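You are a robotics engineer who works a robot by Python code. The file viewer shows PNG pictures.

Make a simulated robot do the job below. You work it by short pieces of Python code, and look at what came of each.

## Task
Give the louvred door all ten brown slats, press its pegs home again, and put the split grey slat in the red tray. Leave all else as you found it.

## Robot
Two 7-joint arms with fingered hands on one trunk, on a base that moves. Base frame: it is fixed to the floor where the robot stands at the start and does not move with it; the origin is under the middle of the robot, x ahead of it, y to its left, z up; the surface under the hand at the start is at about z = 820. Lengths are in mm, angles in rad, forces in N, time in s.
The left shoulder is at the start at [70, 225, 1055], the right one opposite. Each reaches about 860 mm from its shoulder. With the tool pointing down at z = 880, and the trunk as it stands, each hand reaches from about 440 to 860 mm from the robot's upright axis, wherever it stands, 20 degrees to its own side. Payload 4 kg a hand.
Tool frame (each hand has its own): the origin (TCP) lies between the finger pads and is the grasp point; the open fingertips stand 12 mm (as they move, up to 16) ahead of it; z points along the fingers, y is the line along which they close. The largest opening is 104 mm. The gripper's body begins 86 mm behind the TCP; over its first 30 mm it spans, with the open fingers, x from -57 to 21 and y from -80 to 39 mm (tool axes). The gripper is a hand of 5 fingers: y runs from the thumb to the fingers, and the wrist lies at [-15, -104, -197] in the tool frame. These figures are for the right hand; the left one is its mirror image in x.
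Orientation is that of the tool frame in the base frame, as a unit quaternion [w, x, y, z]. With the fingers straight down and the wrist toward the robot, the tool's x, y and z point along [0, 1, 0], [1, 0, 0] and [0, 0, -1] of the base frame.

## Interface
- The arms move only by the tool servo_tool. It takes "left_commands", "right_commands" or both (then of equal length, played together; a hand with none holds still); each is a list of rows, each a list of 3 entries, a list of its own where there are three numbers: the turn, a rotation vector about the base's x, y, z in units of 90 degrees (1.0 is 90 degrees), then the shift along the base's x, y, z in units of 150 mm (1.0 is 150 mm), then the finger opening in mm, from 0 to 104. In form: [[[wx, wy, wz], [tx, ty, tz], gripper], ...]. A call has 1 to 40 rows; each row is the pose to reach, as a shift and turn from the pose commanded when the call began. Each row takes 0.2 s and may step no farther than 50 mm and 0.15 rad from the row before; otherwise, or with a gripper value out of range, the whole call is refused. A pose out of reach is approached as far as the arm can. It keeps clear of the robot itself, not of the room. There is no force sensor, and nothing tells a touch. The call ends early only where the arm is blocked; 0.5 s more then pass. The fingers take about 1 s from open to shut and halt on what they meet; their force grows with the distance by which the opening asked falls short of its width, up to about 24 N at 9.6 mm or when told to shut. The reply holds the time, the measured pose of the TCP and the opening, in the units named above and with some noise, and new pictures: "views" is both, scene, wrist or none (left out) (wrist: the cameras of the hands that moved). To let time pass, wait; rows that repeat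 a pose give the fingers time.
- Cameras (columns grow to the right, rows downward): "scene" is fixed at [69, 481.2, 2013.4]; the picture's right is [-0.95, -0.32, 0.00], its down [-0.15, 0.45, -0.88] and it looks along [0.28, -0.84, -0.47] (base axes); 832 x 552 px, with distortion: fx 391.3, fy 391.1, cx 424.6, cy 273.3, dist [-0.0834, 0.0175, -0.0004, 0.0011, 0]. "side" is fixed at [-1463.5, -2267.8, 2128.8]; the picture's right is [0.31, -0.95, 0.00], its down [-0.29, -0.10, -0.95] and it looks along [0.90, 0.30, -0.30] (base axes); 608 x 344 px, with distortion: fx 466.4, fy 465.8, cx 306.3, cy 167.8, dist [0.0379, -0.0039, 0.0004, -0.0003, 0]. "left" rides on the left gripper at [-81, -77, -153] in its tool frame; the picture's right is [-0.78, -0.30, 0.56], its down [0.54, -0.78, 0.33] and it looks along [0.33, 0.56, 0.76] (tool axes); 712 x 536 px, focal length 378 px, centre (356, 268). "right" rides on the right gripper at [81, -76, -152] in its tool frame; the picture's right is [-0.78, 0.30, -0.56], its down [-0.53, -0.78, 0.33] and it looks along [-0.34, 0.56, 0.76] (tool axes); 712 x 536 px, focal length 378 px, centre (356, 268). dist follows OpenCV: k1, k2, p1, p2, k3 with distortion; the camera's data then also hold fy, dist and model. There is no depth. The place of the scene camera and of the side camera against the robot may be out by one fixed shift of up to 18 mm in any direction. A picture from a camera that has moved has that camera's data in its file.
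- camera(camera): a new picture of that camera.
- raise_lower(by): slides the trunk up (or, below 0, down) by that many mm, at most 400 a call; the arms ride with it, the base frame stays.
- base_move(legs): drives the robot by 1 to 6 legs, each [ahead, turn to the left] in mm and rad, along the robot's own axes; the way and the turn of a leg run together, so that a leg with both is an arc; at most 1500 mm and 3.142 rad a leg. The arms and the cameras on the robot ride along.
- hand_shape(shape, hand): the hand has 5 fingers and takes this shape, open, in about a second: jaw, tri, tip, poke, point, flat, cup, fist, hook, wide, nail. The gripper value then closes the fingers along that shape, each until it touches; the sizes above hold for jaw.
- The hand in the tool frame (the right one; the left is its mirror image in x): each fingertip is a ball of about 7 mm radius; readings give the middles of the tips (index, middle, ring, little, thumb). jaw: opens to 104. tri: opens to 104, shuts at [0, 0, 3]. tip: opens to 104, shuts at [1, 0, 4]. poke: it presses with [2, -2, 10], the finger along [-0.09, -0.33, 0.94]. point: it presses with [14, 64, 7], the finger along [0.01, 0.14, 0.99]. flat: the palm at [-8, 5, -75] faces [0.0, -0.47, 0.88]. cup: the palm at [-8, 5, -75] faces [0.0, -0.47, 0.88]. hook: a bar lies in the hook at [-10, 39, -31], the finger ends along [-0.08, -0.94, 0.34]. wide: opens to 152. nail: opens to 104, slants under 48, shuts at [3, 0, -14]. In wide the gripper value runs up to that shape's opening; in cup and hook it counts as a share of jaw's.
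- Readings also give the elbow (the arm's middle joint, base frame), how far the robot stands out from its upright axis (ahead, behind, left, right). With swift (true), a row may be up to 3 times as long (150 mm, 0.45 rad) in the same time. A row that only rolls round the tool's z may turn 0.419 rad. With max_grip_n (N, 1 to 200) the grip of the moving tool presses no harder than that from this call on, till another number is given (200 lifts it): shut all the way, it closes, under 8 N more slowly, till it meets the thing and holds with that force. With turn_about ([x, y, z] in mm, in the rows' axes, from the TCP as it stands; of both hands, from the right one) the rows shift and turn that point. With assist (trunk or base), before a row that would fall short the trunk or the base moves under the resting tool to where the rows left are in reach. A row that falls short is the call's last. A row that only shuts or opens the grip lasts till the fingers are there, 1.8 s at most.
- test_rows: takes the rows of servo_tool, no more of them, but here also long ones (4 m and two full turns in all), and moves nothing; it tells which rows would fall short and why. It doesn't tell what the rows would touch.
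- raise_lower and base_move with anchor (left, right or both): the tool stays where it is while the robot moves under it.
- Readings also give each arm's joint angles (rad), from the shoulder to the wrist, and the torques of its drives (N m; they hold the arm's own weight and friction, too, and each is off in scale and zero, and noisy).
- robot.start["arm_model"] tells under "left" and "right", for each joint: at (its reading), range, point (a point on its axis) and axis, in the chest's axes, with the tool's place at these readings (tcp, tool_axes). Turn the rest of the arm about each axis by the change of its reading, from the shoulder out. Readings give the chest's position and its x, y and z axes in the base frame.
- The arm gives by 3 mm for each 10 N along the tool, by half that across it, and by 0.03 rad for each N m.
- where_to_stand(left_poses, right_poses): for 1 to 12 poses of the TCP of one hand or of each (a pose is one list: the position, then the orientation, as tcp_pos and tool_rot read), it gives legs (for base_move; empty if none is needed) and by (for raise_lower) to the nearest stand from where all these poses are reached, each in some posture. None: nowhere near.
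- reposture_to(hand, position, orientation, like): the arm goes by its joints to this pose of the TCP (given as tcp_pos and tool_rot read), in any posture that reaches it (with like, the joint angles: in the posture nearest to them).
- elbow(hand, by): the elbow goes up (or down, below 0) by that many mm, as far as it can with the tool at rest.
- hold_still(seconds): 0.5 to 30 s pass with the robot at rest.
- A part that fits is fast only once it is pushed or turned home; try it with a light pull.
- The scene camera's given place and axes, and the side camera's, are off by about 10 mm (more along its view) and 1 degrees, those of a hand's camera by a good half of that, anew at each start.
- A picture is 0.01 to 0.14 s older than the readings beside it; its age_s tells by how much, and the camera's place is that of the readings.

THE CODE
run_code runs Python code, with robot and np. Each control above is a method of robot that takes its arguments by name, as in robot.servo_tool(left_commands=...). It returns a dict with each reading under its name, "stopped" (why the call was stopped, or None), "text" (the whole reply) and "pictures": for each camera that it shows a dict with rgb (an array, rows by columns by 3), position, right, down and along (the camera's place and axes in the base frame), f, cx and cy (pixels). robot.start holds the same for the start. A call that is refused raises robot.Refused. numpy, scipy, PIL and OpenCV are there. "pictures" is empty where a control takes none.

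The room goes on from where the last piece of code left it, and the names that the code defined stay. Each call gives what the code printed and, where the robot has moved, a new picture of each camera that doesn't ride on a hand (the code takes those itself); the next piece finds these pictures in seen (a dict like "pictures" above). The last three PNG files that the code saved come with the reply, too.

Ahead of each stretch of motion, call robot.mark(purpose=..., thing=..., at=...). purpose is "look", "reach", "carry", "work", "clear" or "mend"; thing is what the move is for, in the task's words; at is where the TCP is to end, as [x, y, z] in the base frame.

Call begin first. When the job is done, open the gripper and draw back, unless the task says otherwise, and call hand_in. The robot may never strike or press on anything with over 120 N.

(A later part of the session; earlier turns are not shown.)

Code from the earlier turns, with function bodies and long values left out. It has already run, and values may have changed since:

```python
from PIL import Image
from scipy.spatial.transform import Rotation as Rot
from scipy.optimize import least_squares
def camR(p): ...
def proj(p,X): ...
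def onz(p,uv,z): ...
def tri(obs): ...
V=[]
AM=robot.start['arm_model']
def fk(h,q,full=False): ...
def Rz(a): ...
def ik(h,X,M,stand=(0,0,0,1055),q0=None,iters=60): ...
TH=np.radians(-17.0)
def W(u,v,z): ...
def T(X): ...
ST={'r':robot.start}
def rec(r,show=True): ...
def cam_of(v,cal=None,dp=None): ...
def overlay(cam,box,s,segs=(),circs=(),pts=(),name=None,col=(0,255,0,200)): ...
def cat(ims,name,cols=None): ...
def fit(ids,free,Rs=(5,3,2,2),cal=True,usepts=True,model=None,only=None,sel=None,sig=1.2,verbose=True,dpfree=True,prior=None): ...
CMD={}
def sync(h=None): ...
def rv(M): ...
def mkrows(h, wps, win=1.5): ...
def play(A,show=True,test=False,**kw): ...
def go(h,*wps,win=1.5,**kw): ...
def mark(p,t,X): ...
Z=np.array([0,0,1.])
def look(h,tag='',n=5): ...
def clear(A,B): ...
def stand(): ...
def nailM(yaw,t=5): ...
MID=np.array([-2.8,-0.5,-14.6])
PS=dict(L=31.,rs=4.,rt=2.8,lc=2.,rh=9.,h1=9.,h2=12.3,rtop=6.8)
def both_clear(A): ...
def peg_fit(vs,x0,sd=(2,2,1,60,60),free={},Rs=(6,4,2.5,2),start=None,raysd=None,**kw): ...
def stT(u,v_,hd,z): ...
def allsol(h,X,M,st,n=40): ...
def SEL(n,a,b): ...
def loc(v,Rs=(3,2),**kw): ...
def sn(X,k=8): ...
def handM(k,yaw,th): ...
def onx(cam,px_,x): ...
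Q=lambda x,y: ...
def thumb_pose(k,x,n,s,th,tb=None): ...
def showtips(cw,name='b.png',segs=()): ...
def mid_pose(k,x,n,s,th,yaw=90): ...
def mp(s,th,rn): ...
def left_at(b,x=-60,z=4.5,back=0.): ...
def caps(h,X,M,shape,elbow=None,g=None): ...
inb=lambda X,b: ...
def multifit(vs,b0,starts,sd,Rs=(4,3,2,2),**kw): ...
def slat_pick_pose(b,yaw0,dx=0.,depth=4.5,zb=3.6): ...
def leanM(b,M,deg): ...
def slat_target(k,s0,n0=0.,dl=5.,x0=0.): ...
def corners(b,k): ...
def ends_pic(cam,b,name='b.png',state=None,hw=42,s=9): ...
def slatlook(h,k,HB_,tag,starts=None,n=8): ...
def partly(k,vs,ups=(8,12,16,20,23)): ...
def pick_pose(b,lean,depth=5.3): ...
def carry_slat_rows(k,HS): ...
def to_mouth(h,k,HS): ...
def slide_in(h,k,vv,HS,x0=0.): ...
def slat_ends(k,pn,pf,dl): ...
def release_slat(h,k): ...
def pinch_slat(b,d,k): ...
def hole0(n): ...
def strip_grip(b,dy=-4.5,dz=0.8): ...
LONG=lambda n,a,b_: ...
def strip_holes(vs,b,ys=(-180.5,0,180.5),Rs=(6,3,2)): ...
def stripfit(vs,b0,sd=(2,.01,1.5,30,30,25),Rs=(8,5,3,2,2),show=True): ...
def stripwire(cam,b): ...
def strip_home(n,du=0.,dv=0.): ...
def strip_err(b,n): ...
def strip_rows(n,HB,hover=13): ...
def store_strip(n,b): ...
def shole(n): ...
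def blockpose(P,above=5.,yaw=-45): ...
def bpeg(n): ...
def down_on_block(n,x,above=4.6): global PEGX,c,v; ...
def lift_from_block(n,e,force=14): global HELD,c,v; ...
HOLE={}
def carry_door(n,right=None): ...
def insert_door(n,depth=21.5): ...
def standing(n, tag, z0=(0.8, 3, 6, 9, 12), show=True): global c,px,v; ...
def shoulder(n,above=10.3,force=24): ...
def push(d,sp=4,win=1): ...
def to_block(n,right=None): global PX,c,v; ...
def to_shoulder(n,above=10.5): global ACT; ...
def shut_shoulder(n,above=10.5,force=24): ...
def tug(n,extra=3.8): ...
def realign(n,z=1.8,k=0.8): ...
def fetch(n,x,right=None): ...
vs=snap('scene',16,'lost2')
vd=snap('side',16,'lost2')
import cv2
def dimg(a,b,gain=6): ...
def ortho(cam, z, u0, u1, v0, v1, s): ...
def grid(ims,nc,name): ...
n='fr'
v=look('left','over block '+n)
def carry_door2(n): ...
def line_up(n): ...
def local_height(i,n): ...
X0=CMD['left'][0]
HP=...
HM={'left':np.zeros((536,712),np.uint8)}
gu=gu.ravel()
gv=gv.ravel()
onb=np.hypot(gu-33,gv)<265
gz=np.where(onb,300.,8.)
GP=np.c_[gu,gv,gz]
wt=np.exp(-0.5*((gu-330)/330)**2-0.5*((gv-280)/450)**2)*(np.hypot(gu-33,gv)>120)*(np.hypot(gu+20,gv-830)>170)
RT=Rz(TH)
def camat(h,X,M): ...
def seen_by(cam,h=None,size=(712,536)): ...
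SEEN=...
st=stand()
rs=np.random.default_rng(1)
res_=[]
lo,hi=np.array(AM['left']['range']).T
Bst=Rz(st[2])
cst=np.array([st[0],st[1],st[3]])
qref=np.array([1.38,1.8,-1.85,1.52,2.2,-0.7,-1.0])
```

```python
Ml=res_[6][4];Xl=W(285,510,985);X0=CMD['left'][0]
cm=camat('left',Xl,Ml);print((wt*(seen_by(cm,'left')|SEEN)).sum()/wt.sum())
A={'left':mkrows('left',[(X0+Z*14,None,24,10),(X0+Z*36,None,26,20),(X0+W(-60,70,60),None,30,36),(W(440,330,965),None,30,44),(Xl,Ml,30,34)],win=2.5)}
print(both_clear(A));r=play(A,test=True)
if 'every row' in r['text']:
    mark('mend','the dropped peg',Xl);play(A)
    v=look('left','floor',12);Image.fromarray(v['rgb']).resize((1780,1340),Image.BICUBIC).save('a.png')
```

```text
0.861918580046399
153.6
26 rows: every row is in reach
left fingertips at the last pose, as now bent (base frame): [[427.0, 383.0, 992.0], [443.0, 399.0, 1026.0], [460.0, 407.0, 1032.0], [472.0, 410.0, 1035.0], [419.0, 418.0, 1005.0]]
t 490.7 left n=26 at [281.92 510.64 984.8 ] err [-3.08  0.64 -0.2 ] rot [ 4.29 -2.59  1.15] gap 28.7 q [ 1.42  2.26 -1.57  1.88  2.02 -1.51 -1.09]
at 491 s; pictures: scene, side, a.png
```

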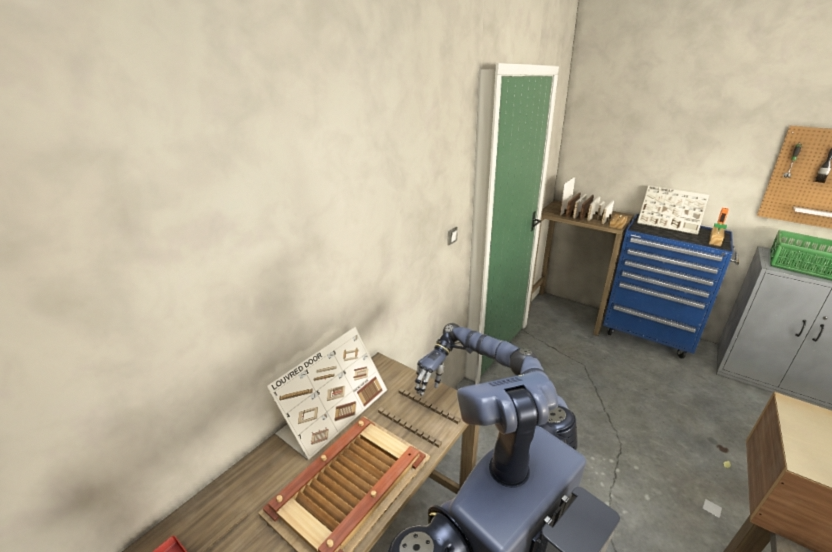

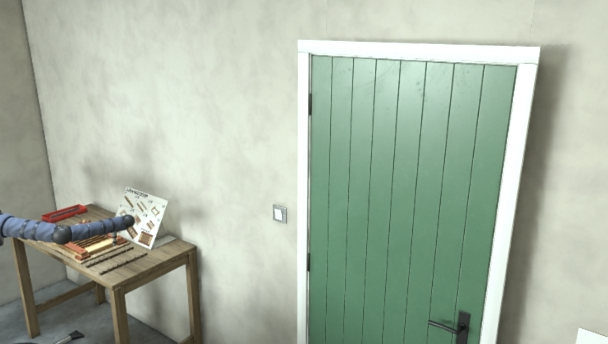

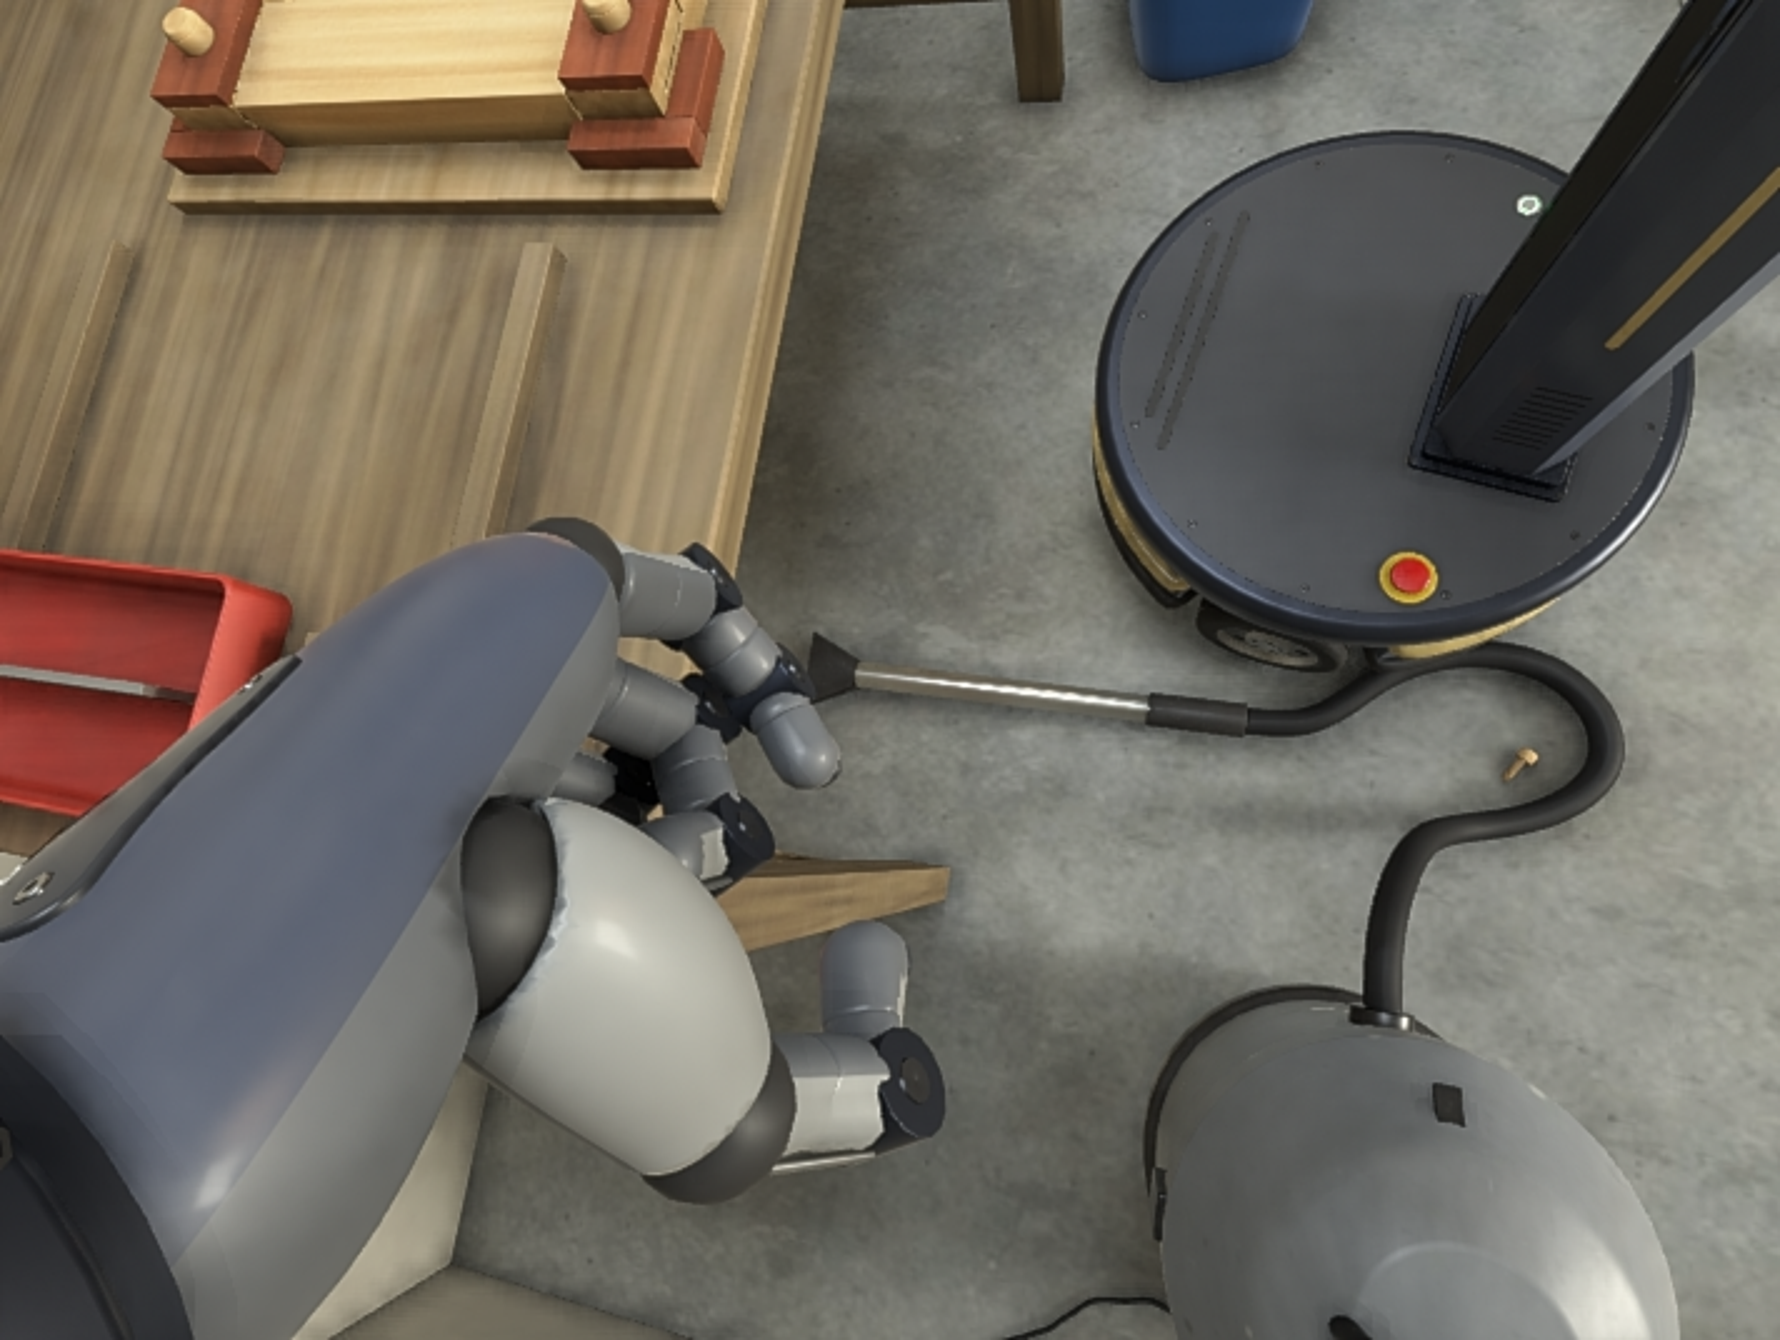

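```python
vf=v;cf=loc(vf)
print(T(onz(cf,np.array([611.,303.]),9)),T(onz(cf,np.array([603.,311.]),3)))
ortho(cf,8,-500,700,-400,1150,1.0).save('a.png')
overlay(cf,(570,250,660,345),12,name='b.png')
```

```text
251 left floor (258, 0.21) [-0.04 -0.67  0.24 -0.31  0.45 -0.93]
[-203.87  320.99    9.  ] [-187.35  344.89    3.  ]
at 491 s; pictures: a.png, b.png
```

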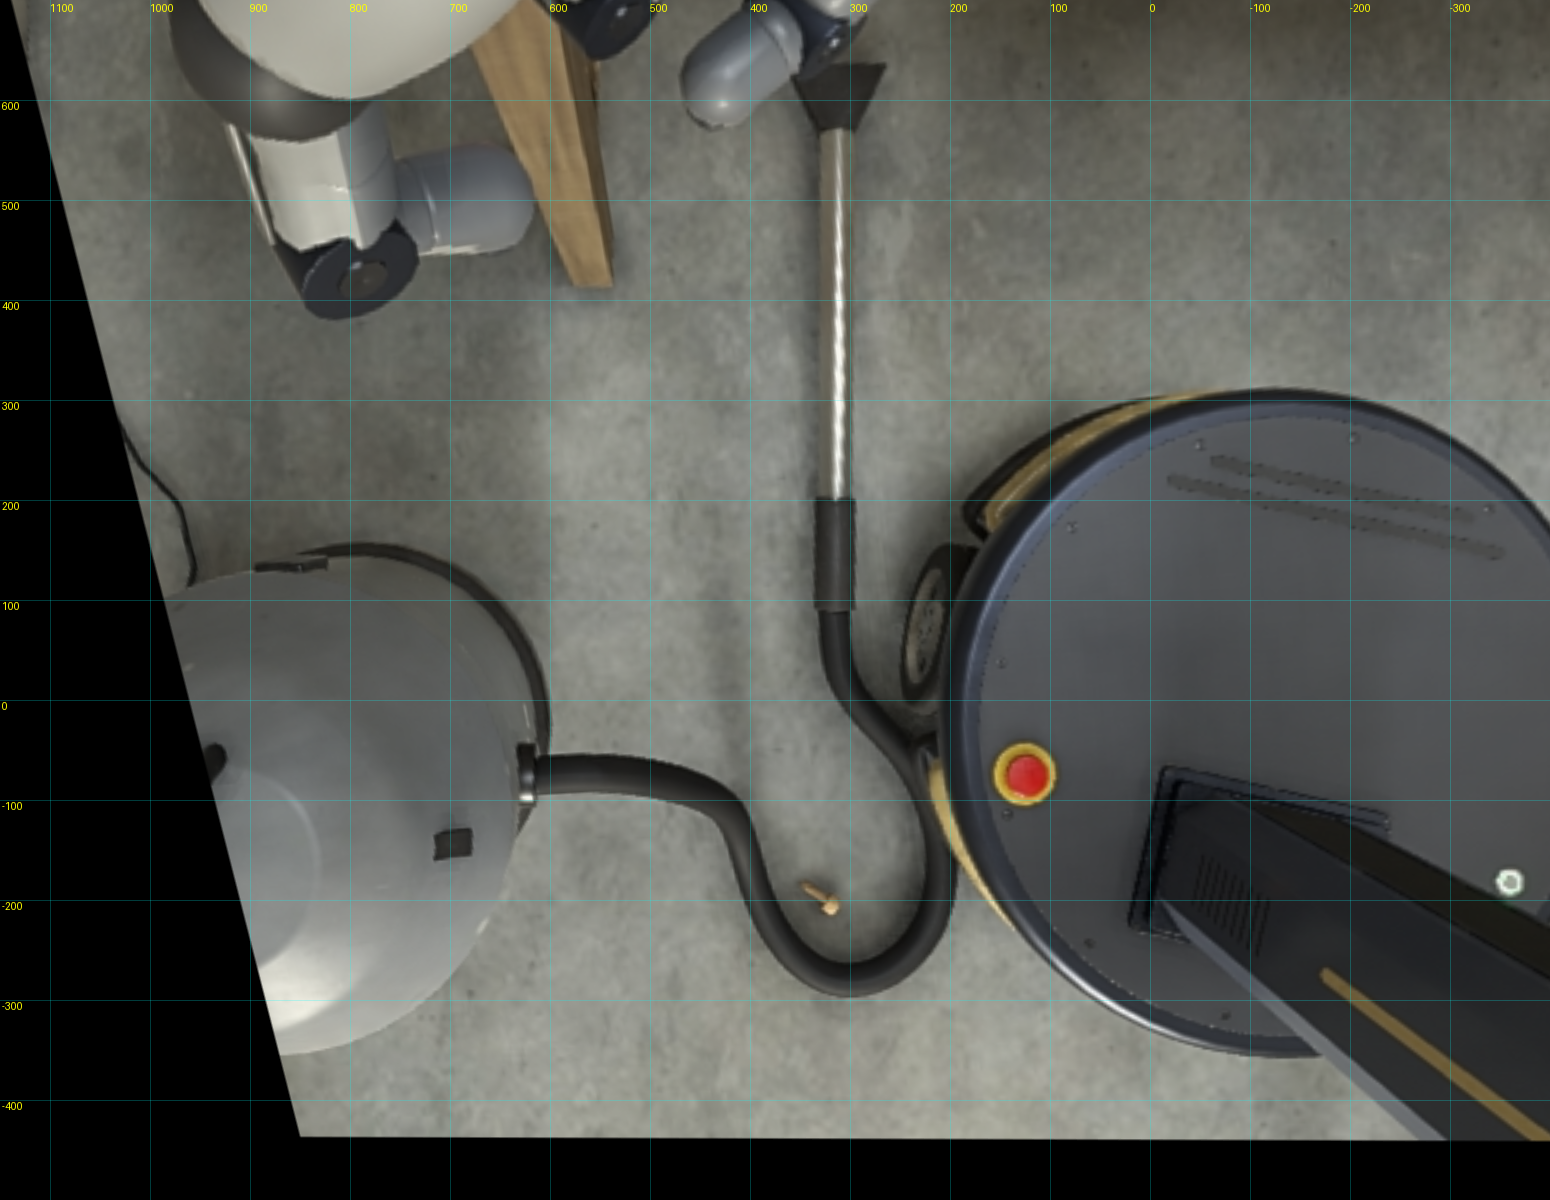

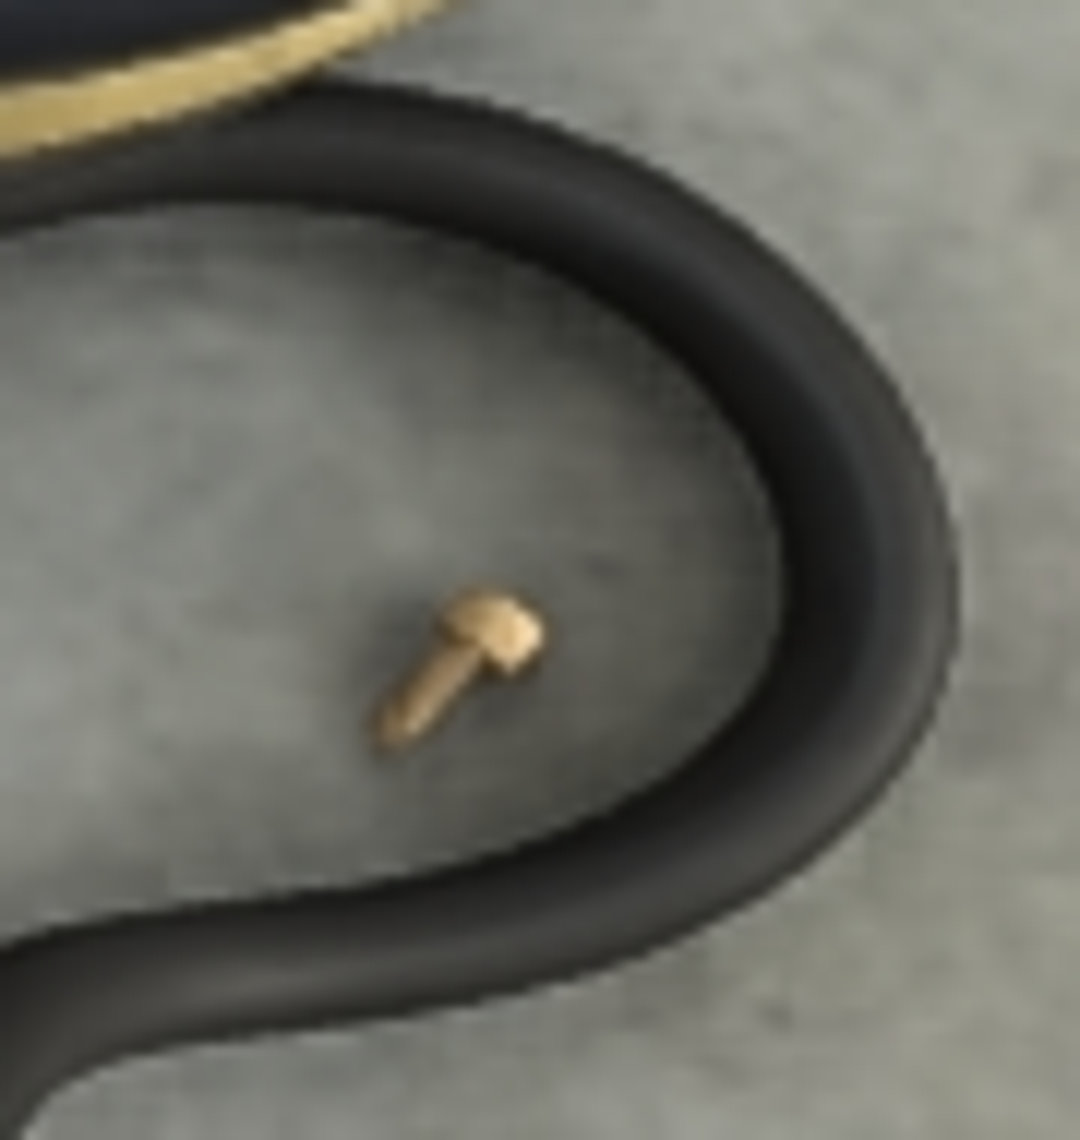

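```python
def lying(P,ang,tilt=11.):
    # P: middle of the head's underside; ang: table angle of the way from head to tip; returns the peg's axis (toward the head)
    a=np.radians(ang);t=np.radians(tilt);return -(W(np.cos(a),np.sin(a),0)*np.cos(t)-Z*np.sin(t))
def peg_mask_fit(w,P0,ang0,free_z=False):
    # silhouette fit of a lying peg on colour (warm against the grey floor)
    cam=cam_of(w);q=proj(cam,P0);hw=int(378*34/np.linalg.norm(P0-cam['position']))+4;x0,y0=int(q[0])-hw,int(q[1])-hw
    lab=cv2.cvtColor(w['rgb'].astype(np.float32)/255,cv2.COLOR_RGB2Lab)[y0:y0+2*hw,x0:x0+2*hw];b=lab[...,2]+lab[...,1];b0=np.median(b)
    m=np.clip((b-b0-2)/(np.percentile(b,99)*0.7-b0-2),0,1);yy,xx=np.mgrid[y0:y0+2*hw,x0:x0+2*hw]+.5
    Rc=camR(cam);dr=np.stack([(xx-cam['cx'])/cam['f'],(yy-cam['cy'])/cam['f'],np.ones_like(xx)],-1)@Rc;dr/=np.linalg.norm(dr,axis=-1,keepdims=True)
    dist=np.linalg.norm(P0-cam['position']);ts=dist+np.linspace(-45,45,91)
    def model(y):
        P=np.r_[y[:2],y[3] if free_z else P0[2]];ax=lying(P,y[2]);p=cam['position']+dr[...,None,:]*ts[:,None]-P;h=p@ax;r_=np.sqrt(np.maximum((p*p).sum(-1)-h*h,0))
        rh=np.where(h>8.1,9-(h-8.1)*.62,9.);d1=np.maximum(r_-rh,np.maximum(-h,h-11.6));d2=np.maximum(r_-3.6,np.maximum(h,-h-29.2));d=np.minimum(d1,d2).min(-1)
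        return 1/(1+np.exp(np.clip(d/(0.5*dist/378),-30,30)))
    s=least_squares(lambda y:(model(y)-m).ravel(),np.r_[P0[:2],ang0,P0[2]][:4 if free_z else 3],diff_step=None,x_scale=[1,1,3,1][:4 if free_z else 3],loss='soft_l1',f_scale=.3)
    return np.r_[s.x[:2],s.x[3] if free_z else P0[2]],s.x[2],s.cost
PF,AF,cost=peg_mask_fit(vf,W(-202,324,8.8),53.);print(T(PF),AF,cost)
for nm_,uv,z in[('bench corner top',(775,394),800),('bench corner top2',(750,437),800),('bench leg',(737,552),300),('bucket rim a',None,0)][:3]: print(nm_,T(onz(vs,np.array(uv,float),z)))
print('bucket foot',T(onz(cf,np.array([1160/2.5,80/2.5]),0)),T(onz(cf,np.array([1290/2.5,55/2.5]),0)))
print('vac top',[T(tri([(cf,np.array([1447/2.5,1103/2.5])),(cam_of(V[238]),np.array([207/2.5,233/2.5]))])[0])])
print('inlet',T(tri([(cf,np.array([1383/2.5,1015/2.5])),(cam_of(V[238]),np.array([165/2.5,367/2.5]))])[0]))
print('handle',T(tri([(cf,np.array([1340/2.5,1325/2.5])),(cam_of(V[238]),np.array([337/2.5,200/2.5]))])[0]))
x_,m_,pts,axs=fk('left',np.array(ST['r']['left_joint angles']),True);print(np.round(pts),np.linalg.norm(pts[3]-pts[1]),np.linalg.norm(pts[5]-pts[3]))
```

```text
[-201.45  323.42    8.8 ] 54.3189129867123 2.3574876346637414
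bench corner top [ -644.67 -1342.23   800.  ]
bench corner top2 [ -541.97 -1005.83   800.  ]
bench leg [-676.58 -888.95  300.  ]
bucket foot [ 275.36 -563.32    0.  ] [ 108.98 -594.19    0.  ]
vac top [array([-13.61, 630.04, 403.4 ])]
inlet [-14.57 597.23 229.06]
handle [ 56.92 767.63 454.26]
[[  70.  155.    0.]
 [  70.  225.   -0.]
 [   7.  301.   10.]
 [-123.  492.   30.]
 [ -40.  548.   17.]
 [ 153.  627.  -14.]
 [ 158.  606.  -64.]] 330.69170614348394 310.6500630331448
at 491 s; pictures: none, as the robot has not moved
```

```python
def arc(s0,a,t):
    u,v_,h=s0
    if abs(t)<1e-6: return (u+a*np.cos(h),v_+a*np.sin(h),h)
    R=a/t;return (u+R*(np.sin(h+t)-np.sin(h)),v_-R*(np.cos(h+t)-np.cos(h)),h+t)
st=stand();S0=(*(RT.T@np.array([st[0],st[1],0]))[:2],st[2]-TH);print(S0,np.degrees(S0[2]))
def floorpose(P,ang,d=8.,h=9.2):
    M=nailM(ang+90,4.5);a=np.radians(ang);G=np.r_[(P+W(np.cos(a),np.sin(a),0)*d)[:2],h];return G-M@MID,M
XF,MF=floorpose(PF,AF);print(T(XF))
def rel(X,M,s): B=Rz(s[2]);return B.T@(X-np.array([s[0],s[1],s[3]])),B.T@M
def unrel(x,m,s): B=Rz(s[2]);return B@x+np.array([s[0],s[1],s[3]]),B@m
def track(h,poses,s,q,n=8,it=14):
    mg=9;worst=0
    for (Xa,Ma),(Xb,Mb) in zip(poses[:-1],poses[1:]):
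        for t in np.linspace(0,1,n+1)[1:]:
            q,ep,er,m_,el=ik(h,Xa+t*(Xb-Xa),Rot.from_rotvec(t*rv(Mb@Ma.T)).as_matrix()@Ma,s,q,it if t<1 else 40);mg=min(mg,m_);worst=max(worst,ep+100*er)
    return q,mg,worst,m_,el
q_now=np.array(ST['r']['left_joint angles']);xr,mr=rel(*CMD['left'],st);out=[]
for t in(1.4,1.8,2.2,2.5):
    for a in(-150,-250,-350):
        s=arc(S0,a,t)
        for cz in(560,640):
            S=stT(s[0],s[1],np.degrees(s[2]),cz);p0=unrel(xr,mr,S)
            q,mg,worst,ml,el=track('left',[p0,(XF+Z*200,MF),(XF,MF)],S,q_now,n=6)
            pg=rel(XF,MF,S)[0];wr=XF+MF@np.array([15,-104,-197.])
            print('turn %.1f ahead %d cz %d base (%d,%d) peg rel (%d,%d) wrist r %d | mg %.2f end %.2f worst %.1f'%(t,a,cz,s[0],s[1],pg[0],pg[1],np.hypot(wr[0]-S[0],wr[1]-S[1]),mg,ml,worst),q,T(el).round())
```

```text
(np.float64(31.997820314749305), np.float64(0.6851971285818841), np.float64(-0.21964927790177163)) -12.584976596867653
[-199.76  328.61   -5.32]
turn 1.4 ahead -150 cz 560 base (-90,-63) peg rel (320,250) wrist r 310 | mg 0.00 end 0.15 worst 52.6 [ 0.28  0.61 -1.27  1.76  0.03 -1.86  2.49] [-402.  229.  291.]
turn 1.4 ahead -150 cz 640 base (-90,-63) peg rel (320,250) wrist r 310 | mg 0.00 end 0.38 worst 18.4 [ 0.12  0.45 -1.08  1.43 -0.17 -1.63  2.4 ] [-372.  178.  338.]
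turn 1.4 ahead -250 cz 560 base (-172,-105) peg rel (391,190) wrist r 357 | mg 0.00 end 0.16 worst 31.5 [ 0.58  0.43 -1.49  1.52  0.27 -1.84  2.58] [-398.  247.  302.]
turn 1.4 ahead -250 cz 640 base (-172,-105) peg rel (391,190) wrist r 357 | mg 0.00 end 0.38 worst 8.6 [ 0.38  0.28 -1.27  1.17  0.01 -1.63  2.45] [-371.  189.  343.]
turn 1.4 ahead -350 cz 560 base (-253,-148) peg rel (461,131) wrist r 419 | mg 0.00 end 0.26 worst 19.0 [ 0.76  0.19 -1.6   1.18  0.44 -1.75  2.56] [-388.  228.  323.]
turn 1.4 ahead -350 cz 640 base (-253,-148) peg rel (461,131) wrist r 419 | mg 0.00 end 0.41 worst 3.5 [ 0.58  0.01 -1.39  0.74  0.17 -1.5   2.43] [-349.  167.  367.]
turn 1.8 ahead -150 cz 560 base (-69,-81) peg rel (411,126) wrist r 331 | mg 0.00 end 0.27 worst 33.4 [ 0.6   0.34 -1.57  1.51  0.1  -1.74  2.32] [-388.  166.  298.]
turn 1.8 ahead -150 cz 640 base (-69,-81) peg rel (411,126) wrist r 331 | mg 0.00 end 0.51 worst 11.8 [ 0.4   0.21 -1.36  1.16 -0.14 -1.5   2.23] [-346.  117.  340.]
turn 1.8 ahead -250 cz 560 base (-137,-136) peg rel (465,58) wrist r 383 | mg 0.00 end 0.35 worst 27.3 [ 0.73  0.1  -1.62  1.19  0.23 -1.66  2.3 ] [-377.  150.  312.]
turn 1.8 ahead -250 cz 640 base (-137,-136) peg rel (465,58) wrist r 383 | mg 0.00 end 0.33 worst 11.3 [ 0.55 -0.07 -1.44  0.76 -0.02 -1.39  2.23] [-323.  105.  361.]
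turn 1.8 ahead -350 cz 560 base (-204,-190) peg rel (519,-10) wrist r 447 | mg 0.00 end 0.18 worst 18.9 [ 0.78 -0.22 -1.59  0.68  0.27 -1.48  2.2 ] [-340.  100.  334.]
turn 1.8 ahead -350 cz 640 base (-204,-190) peg rel (519,-10) wrist r 447 | mg 0.00 end 0.00 worst 25.9 [ 0.66 -0.4  -1.41  0.19  0.02 -1.13  2.18] [-285.   62.  408.]
turn 2.2 ahead -150 cz 560 base (-45,-93) peg rel (448,-26) wrist r 346 | mg 0.00 end 0.40 worst 40.0 [ 0.66  0.   -1.64  1.2   0.04 -1.54  2.05] [-342.   74.  299.]
turn 2.2 ahead -150 cz 640 base (-45,-93) peg rel (448,-26) wrist r 346 | mg 0.00 end 0.26 worst 29.1 [ 0.49 -0.15 -1.48  0.77 -0.2  -1.26  2.03] [-279.   51.  356.]
turn 2.2 ahead -250 cz 560 base (-97,-155) peg rel (484,-98) wrist r 402 | mg 0.00 end 0.11 worst 35.7 [ 0.69 -0.3  -1.59  0.74  0.04 -1.38  1.98] [-304.   45.  320.]
turn 2.2 ahead -250 cz 640 base (-97,-155) peg rel (484,-98) wrist r 402 | mg 0.00 end 0.00 worst 48.6 [ 0.56 -0.4  -1.38  0.32 -0.25 -1.09  2.01] [-260.   25.  391.]
turn 2.2 ahead -350 cz 560 base (-148,-217) peg rel (521,-170) wrist r 466 | mg 0.00 end 0.00 worst 138.8 [ 0.77 -0.4  -1.65  0.42  0.17 -1.34  2.  ] [-330.    4.  347.]
turn 2.2 ahead -350 cz 640 base (-148,-217) peg rel (521,-170) wrist r 466 | mg 0.00 end 0.00 worst 150.4 [ 0.66 -0.4  -1.83  0.36  0.24 -1.11  2.04] [-319.  -21.  404.]
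turn 2.5 ahead -150 cz 560 base (-26,-96) peg rel (435,-145) wrist r 354 | mg 0.00 end 0.14 worst 52.0 [ 0.59 -0.27 -1.6   0.91 -0.11 -1.34  1.82] [-276.   11.  300.]
turn 2.5 ahead -150 cz 640 base (-26,-96) peg rel (435,-145) wrist r 354 | mg 0.00 end 0.00 worst 46.2 [ 0.45 -0.4  -1.36  0.41 -0.45 -1.03  1.87] [-218.    6.  375.]
turn 2.5 ahead -250 cz 560 base (-65,-162) peg rel (459,-217) wrist r 411 | mg 0.00 end 0.00 worst 111.5 [ 0.59 -0.4  -1.56  0.62 -0.1  -1.27  1.77] [-278.  -34.  315.]
turn 2.5 ahead -250 cz 640 base (-65,-162) peg rel (459,-217) wrist r 411 | mg 0.00 end 0.00 worst 175.9 [ 0.56 -0.4  -1.79  0.38  0.03 -1.11  1.89] [-270.  -44.  387.]
turn 2.5 ahead -350 cz 560 base (-104,-227) peg rel (483,-289) wrist r 474 | mg 0.00 end 0.00 worst 289.1 [ 0.72 -0.4  -1.66  0.47  0.05 -1.45  1.84] [-335.  -79.  335.]
turn 2.5 ahead -350 cz 640 base (-104,-227) peg rel (483,-289) wrist r 474 | mg 0.00 end 0.00 worst 303.6 [ 0.62 -0.4  -1.76  0.36  0.05 -1.25  1.87] [-319.  -97.  396.]
at 491 s; pictures: none, as the robot has not moved
```

```python
def insM(phi,ax):
    # hand turned so that the peg's axis ax (tool) stands upright and the fingers point along the table angle phi
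    ax=ax/np.linalg.norm(ax);e=np.array([0,0,1.])-ax*ax[2];e/=np.linalg.norm(e);f=W(np.cos(np.radians(phi)),np.sin(np.radians(phi)),0)
    return np.stack([Z,f,np.cross(Z,f)],1)@np.stack([ax,e,np.cross(ax,e)],1).T
ax0=MF.T@lying(PF,AF);o0=MF.T@(PF-XF);print(ax0,o0)
HN=shole('nr')
def inspose(tipP,phi,held):
    o,ax=held;M=insM(phi,ax);return tipP-M@(o-ax*PS['L']),M
for S_ in[(32,0,-12.6,1207),(0,-150,0,1150),(-60,-280,10,1150),(-60,-280,10,1050)]:
    for phi in(-30,0,30,50):
        X,M=inspose(HN,phi,(o0,ax0));o=allsol('left',X,M,stT(*S_),n=14)
        print(S_,phi,[('%.2f'%m_,np.round(q,2).tolist(),el.round().tolist()) for m_,q,el in o[:2]])
```

```text
[ 0.98  0.01 -0.19] [  5.2   -0.53 -14.2 ]
(32, 0, -12.6, 1207) -30 [('0.61', [0.63, 0.52, -1.4, 1.91, -0.6, -0.39, -0.1], [354.0, 310.0, 970.0]), ('0.42', [-0.07, 0.02, -0.51, 1.91, 0.85, -0.61, -2.27], [144.0, 202.0, 876.0])]
(32, 0, -12.6, 1207) 0 [('0.64', [0.91, 0.24, -1.84, 1.87, -0.64, -1.33, 0.26], [410.0, 208.0, 1004.0]), ('0.44', [0.01, 0.04, -0.89, 1.87, 2.3, 0.62, 2.55], [163.0, 200.0, 877.0])]
(32, 0, -12.6, 1207) 30 [('0.33', [0.61, -0.05, -1.55, 1.57, -0.82, -1.67, 0.09], [327.0, 128.0, 939.0]), ('0.16', [0.04, -0.24, -0.96, 1.57, -1.4, -1.1, -0.2], [152.0, 107.0, 891.0])]
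(32, 0, -12.6, 1207) 50 [('0.11', [0.48, -0.29, -1.31, 1.26, -1.05, -1.78, 0.08], [268.0, 63.0, 933.0]), ('0.00', [0.58, -0.27, -1.43, 1.26, 2.25, 1.87, -3.0], [295.0, 62.0, 947.0])]
(0, -150, 0, 1150) -30 [('0.50', [0.72, 0.74, -1.28, 2.01, 0.77, -0.12, -1.32], [243.0, 283.0, 960.0]), ('0.50', [0.93, 0.76, -1.53, 2.01, -0.71, -0.11, 0.26], [272.0, 289.0, 999.0])]
(0, -150, 0, 1150) 0 [('0.38', [-0.12, 0.02, -0.55, 2.14, 0.17, -0.61, -1.64], [49.0, 71.0, 820.0]), ('0.38', [0.49, 0.52, -1.22, 2.14, -0.48, -0.77, -0.34], [215.0, 222.0, 891.0])]
(0, -150, 0, 1150) 30 [('0.41', [0.78, 0.23, -1.59, 1.98, -0.65, -1.6, 0.02], [299.0, 131.0, 918.0]), ('0.26', [-0.1, -0.14, -0.8, 1.98, -1.03, -0.81, -0.69], [52.0, 15.0, 825.0])]
(0, -150, 0, 1150) 50 [('0.24', [0.17, -0.16, -1.02, 1.76, -1.25, -1.36, -0.33], [135.0, 6.0, 833.0])]
(-60, -280, 10, 1150) -30 [('0.83', [1.07, 0.76, -1.54, 1.68, -0.12, 0.39, -0.23], [152.0, 201.0, 1029.0]), ('0.47', [1.46, 0.68, -2.09, 1.68, 0.8, 0.5, -0.95], [196.0, 191.0, 1110.0])]
(-60, -280, 10, 1150) 0 [('0.55', [0.61, 0.65, -1.12, 1.96, -0.09, -0.35, -0.52], [99.0, 166.0, 931.0]), ('0.55', [0.88, 0.71, -1.44, 1.96, -0.5, -0.42, 0.07], [135.0, 187.0, 984.0])]
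(-60, -280, 10, 1150) 30 [('0.55', [1.13, 0.43, -1.81, 1.97, -0.45, -1.32, 0.31], [221.0, 121.0, 1014.0]), ('0.27', [0.15, 0.1, -0.71, 1.97, 2.59, 0.74, 2.36], [29.0, -15.0, 826.0])]
(-60, -280, 10, 1150) 50 [('0.40', [0.26, -0.01, -0.88, 1.81, -0.96, -1.11, -0.41], [68.0, -47.0, 834.0]), ('0.03', [0.96, 0.23, -1.62, 1.81, 2.66, 1.64, -2.97], [221.0, 56.0, 961.0])]
(-60, -280, 10, 1050) -30 [('0.67', [1.53, 0.8, -1.86, 1.84, 0.35, 0.33, -0.41], [170.0, 217.0, 1034.0]), ('0.67', [1.0, 0.78, -1.17, 1.84, -0.91, 0.45, 0.63], [140.0, 207.0, 922.0])]
(-60, -280, 10, 1050) 0 [('0.39', [1.48, 0.74, -1.85, 2.13, -0.36, -0.6, 0.37], [184.0, 204.0, 1021.0]), ('0.39', [0.94, 0.73, -1.24, 2.13, 0.1, -0.54, -0.42], [144.0, 194.0, 904.0])]
(-60, -280, 10, 1050) 30 [('0.38', [1.48, 0.42, -1.86, 2.13, -0.14, -1.42, 0.34], [251.0, 124.0, 1015.0]), ('0.38', [0.86, 0.41, -1.24, 2.13, -0.31, -1.28, -0.26], [184.0, 109.0, 852.0])]
(-60, -280, 10, 1050) 50 [('0.23', [0.3, -0.17, -0.76, 1.97, -0.86, -1.2, -0.77], [90.0, -97.0, 746.0]), ('0.21', [1.98, -0.09, -2.3, 1.97, -2.65, 1.66, -2.14], [279.0, -37.0, 1168.0])]
at 491 s; pictures: none, as the robot has not moved
```

```python
def relpose(S,a,l,dz,yaw,tilt=0):
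    hd=np.degrees(S[2]-TH);return Rz(S[2])@np.array([a,l,dz])+np.array([S[0],S[1],S[3]]),nailM(hd+yaw,tilt)
for (a,t) in[(-250,1.9),(-250,1.75),(-220,1.85)]:
  s=arc(S0,a,t);Sh=stT(s[0],s[1],np.degrees(s[2]),1207);Sl=(*Sh[:3],600)
  for P1 in[(470,130,-235,-20),(470,130,-235,0)]:
    p1=relpose(st,*P1);q1,mg,worst,ml,el=track('left',[CMD['left'],p1],st,q_now,n=10)
    r1=rel(*p1,st);print('arc',a,t,np.round(s[:2]),'P1',T(p1[0]).round(),'mg %.2f worst %.1f'%(mg,worst),q1,'elbow rel',rel(el,np.eye(3),st)[0].round())
    q2,mg,worst,ml,el=track('left',[unrel(*r1,Sl),(XF+Z*120,MF),(XF,MF)],Sl,q1,n=10);print('   floor mg %.2f end %.2f worst %.1f'%(mg,ml,worst),q2,T(el).round(),rel(XF,MF,Sl)[0].round())
  r=ST['r'];Rc=caps('right',*CMD['right'],'jaw',r['right_elbow']);pts=[(unrel(rel(np.array(p),np.eye(3),st)[0],np.eye(3),Sl)[0],rr) for a_,b_,rr in Rc for p in(a_,b_)]
  print('   right arm: max u %.0f, max v %.0f, min z %.0f'%(max(T(p)[0]+rr for p,rr in pts),max(T(p)[1]+rr for p,rr in pts),min(p[2]-rr for p,rr in pts)),'elbow',T(pts[-1][0]).round(),'wrist',T(pts[0][0]).round())
  ob=caps('right',*unrel(*rel(*CMD['right'],st),Sl),'jaw');print('   hands apart',[clear(caps('left',XF+Z*h,MF,'nail'),ob)[0] for h in(0,120,300)])
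```

```text
arc -250 1.9 [-127. -142.] P1 [519.  25. 974.] mg 0.07 worst 0.0 [ 1.29  0.91 -1.39  2.25  0.87 -1.28  1.03] elbow rel [280. 474. -57.]
   floor mg 0.16 end 0.30 worst 0.0 [ 0.47 -0.1  -1.19  0.89 -0.28 -1.46  2.01] [-325.   61.  312.] [ 476.   20. -605.]
arc -250 1.9 [-127. -142.] P1 [519.  25. 974.] mg 0.01 worst 0.0 [ 1.36  0.81 -1.47  2.26  0.78 -1.53  1.44] elbow rel [307. 450. -50.]
   floor mg 0.18 end 0.31 worst 0.0 [ 0.5  -0.09 -1.26  0.89 -0.21 -1.47  2.04] [-329.   69.  316.] [ 476.   20. -605.]
   right arm: max u 330, max v 568, min z 344 elbow [282. 216. 541.] wrist [228. 520. 511.]
   hands apart [np.float64(235.2), np.float64(151.8), np.float64(119.1)]
arc -250 1.75 [-142. -133.] P1 [519.  25. 974.] mg 0.07 worst 0.0 [ 1.29  0.91 -1.39  2.25  0.87 -1.28  1.03] elbow rel [280. 474. -57.]
   floor mg 0.08 end 0.41 worst 0.0 [ 0.38  0.01 -1.07  1.06 -0.32 -1.55  2.03] [-345.   77.  297.] [ 459.   77. -605.]
arc -250 1.75 [-142. -133.] P1 [519.  25. 974.] mg 0.01 worst 0.0 [ 1.36  0.81 -1.47  2.26  0.78 -1.53  1.44] elbow rel [307. 450. -50.]
   floor mg 0.10 end 0.44 worst 0.0 [ 0.43  0.04 -1.17  1.06 -0.22 -1.57  2.09] [-352.   91.  303.] [ 459.   77. -605.]
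   right arm: max u 365, max v 516, min z 344 elbow [317. 159. 541.] wrist [309. 468. 511.]
   hands apart [np.float64(265.8), np.float64(194.0), np.float64(163.9)]
arc -220 1.85 [-113. -122.] P1 [519.  25. 974.] mg 0.07 worst 0.0 [ 1.29  0.91 -1.39  2.25  0.87 -1.28  1.03] elbow rel [280. 474. -57.]
   floor mg 0.11 end 0.41 worst 0.0 [ 0.36  0.01 -1.09  1.08 -0.35 -1.52  1.98] [-334.   61.  295.] [ 455.   60. -605.]
arc -220 1.85 [-113. -122.] P1 [519.  25. 974.] mg 0.01 worst 0.0 [ 1.36  0.81 -1.47  2.26  0.78 -1.53  1.44] elbow rel [307. 450. -50.]
   floor mg 0.12 end 0.43 worst 0.0 [ 0.41  0.03 -1.19  1.08 -0.26 -1.53  2.03] [-341.   73.  300.] [ 455.   60. -605.]
   right arm: max u 363, max v 569, min z 344 elbow [315. 214. 541.] wrist [276. 521. 511.]
   hands apart [np.float64(260.8), np.float64(187.5), np.float64(157.7)]
at 491 s; pictures: none, as the robot has not moved
```

```python
p1=relpose(st,490,160,-235,-25)
A={'left':mkrows('left',[(p1[0],p1[1],18,44)],win=2)}
print(both_clear(A));r=play(A,test=True)
if 'every row' in r['text']:
    mark('mend','the dropped peg',XF);play(A);print(ST['r']['stands out'])
    REL={h:rel(*CMD[h],stand()) for h in('left','right')}
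    r=rec(robot.base_move(legs=[[-260,1.82]]));sync()
    S1=stand();print(T([S1[0],S1[1],S1[3]]),np.degrees(S1[2]-TH),r['robot x, y, heading'],r['stands out'])
    vr=look('right','turned to floor',8);v=look('left','turned to floor',8)
    cat([Image.fromarray(v['rgb']).resize((960,723),Image.BICUBIC),Image.fromarray(vr['rgb']).resize((960,723),Image.BICUBIC)],'a.png')
```

```text
354.8
15 rows: every row is in reach
left fingertips at the last pose, as now bent (base frame): [[545.0, -131.0, 987.0], [540.0, -104.0, 1020.0], [551.0, -91.0, 1029.0], [560.0, -84.0, 1035.0], [520.0, -94.0, 988.0]]
t 494.1 left n=15 at [543.41  50.38 974.4 ] err [-1.67  0.3   0.4 ] rot [ 3.79  5.06 -0.53] gap 17.4 q [ 1.4   1.01 -1.49  2.18  1.   -1.11  0.84]
[660.0, 270.0, 559.0, 515.0]
t 498.7 stopped None
  left T=[-305.83  345.69  974.2 ] z=[-0.002, -0.002, -1.0] y=[0.424, 0.906, -0.003] gap 17.4
  right T=[115.17 426.72 978.3 ] z=[-0.357, -0.103, -0.928] y=[-0.926, -0.088, 0.366] gap 80.2
[-149.13 -143.26 1205.4 ] 89.63230331930112 [-183.6, -92.6, 1.264] [660.0, 270.0, 559.0, 515.0]
at 499 s; pictures: scene, side, a.png
```

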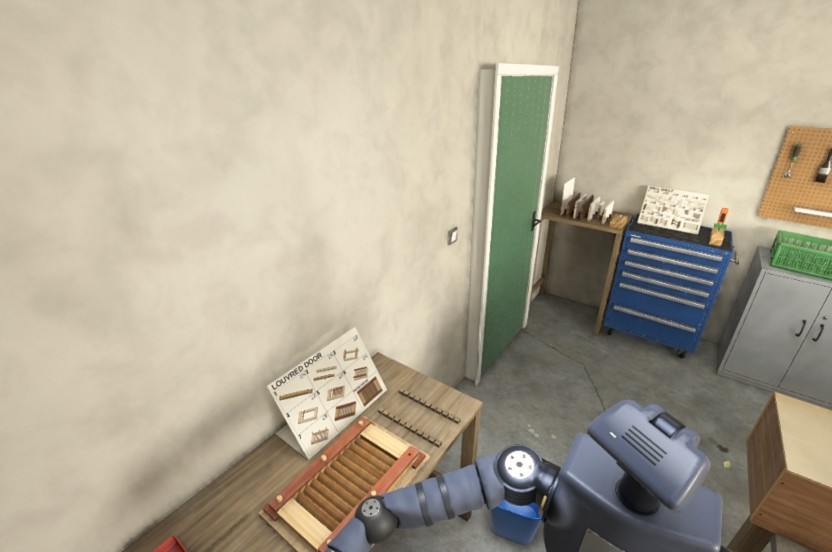

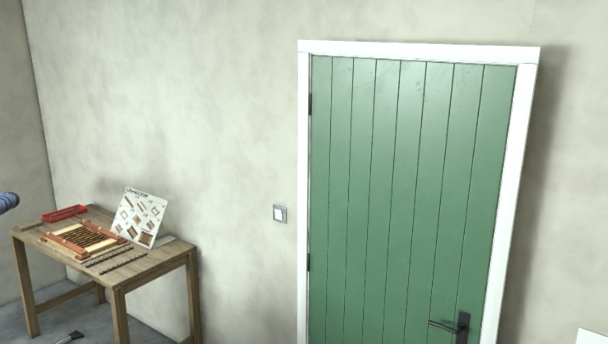

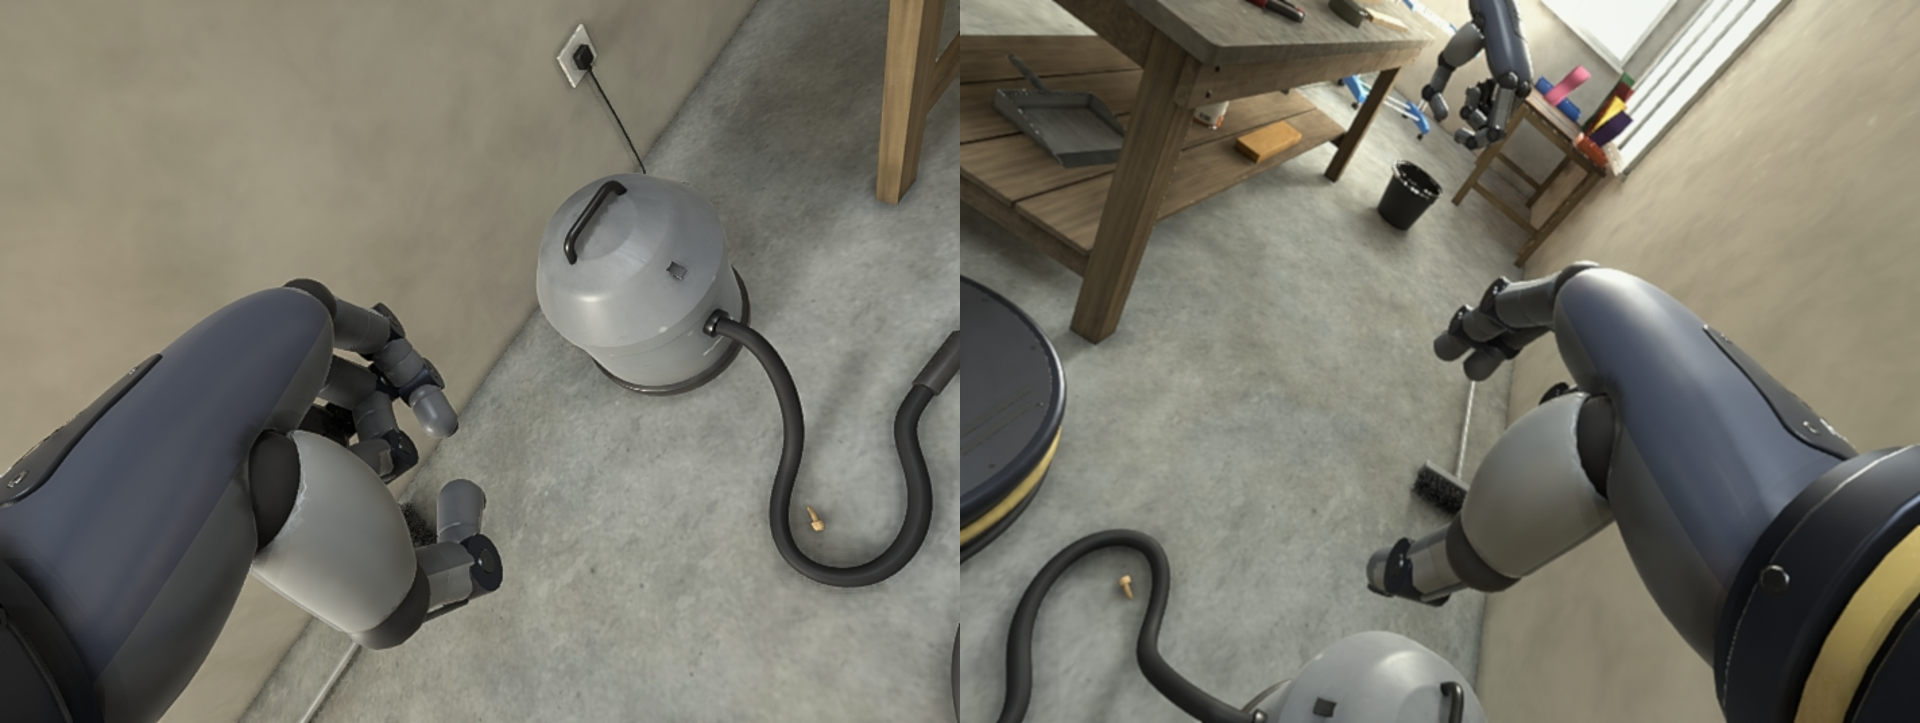

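```python
cr=cam_of(vr);cl=cam_of(v);k=1.348
P=lambda x,y:np.array([(x-960)/k,y/k])
for nm_,uv in[('near leg foot',P(1097,343)),('near leg foot b',P(1117,331)),('far leg foot',P(1337,182))]: print(nm_,T(onz(cr,uv,0)).round())
for z in(750,800,850,900): print(z,'top corner',T(onz(cr,P(1222,47),z)).round(),'far',T(onz(cr,P(1427,39),z)).round())
print('elbows',T(ST['r']['left_elbow']),T(ST['r']['right_elbow']))
Pl,Al,cost=peg_mask_fit(v,PF,AF);print(T(Pl),Al,cost)
Pr,Ar,cost=peg_mask_fit(vr,PF,AF);print(T(Pr),Ar,cost)
cat([ortho(cl,15,-900,500,-400,1150,1.7),ortho(cr,15,-900,500,-400,1150,1.7)],'a.png')
```

```text
near leg foot [-640.  -79.    0.]
near leg foot b [-704.  -76.    0.]
far leg foot [-2297.   -62.     0.]
750 top corner [-730.  -85.  750.] far [-2568.   -77.   750.]
800 top corner [-590.  -21.  800.] far [-2168.   -14.   800.]
850 top corner [-450.   44.  850.] far [-1768.    49.   850.]
900 top corner [-310.  108.  900.] far [-1369.   112.   900.]
elbows [-638.3   116.99 1177.2 ] [ 296.15  161.75 1145.6 ]
[-198.17  323.42    8.8 ] 54.93955639159603 2.9456744882795265
[-199.67  322.23    8.8 ] 54.73354153570414 3.412304363792468
at 499 s; pictures: a.png
```

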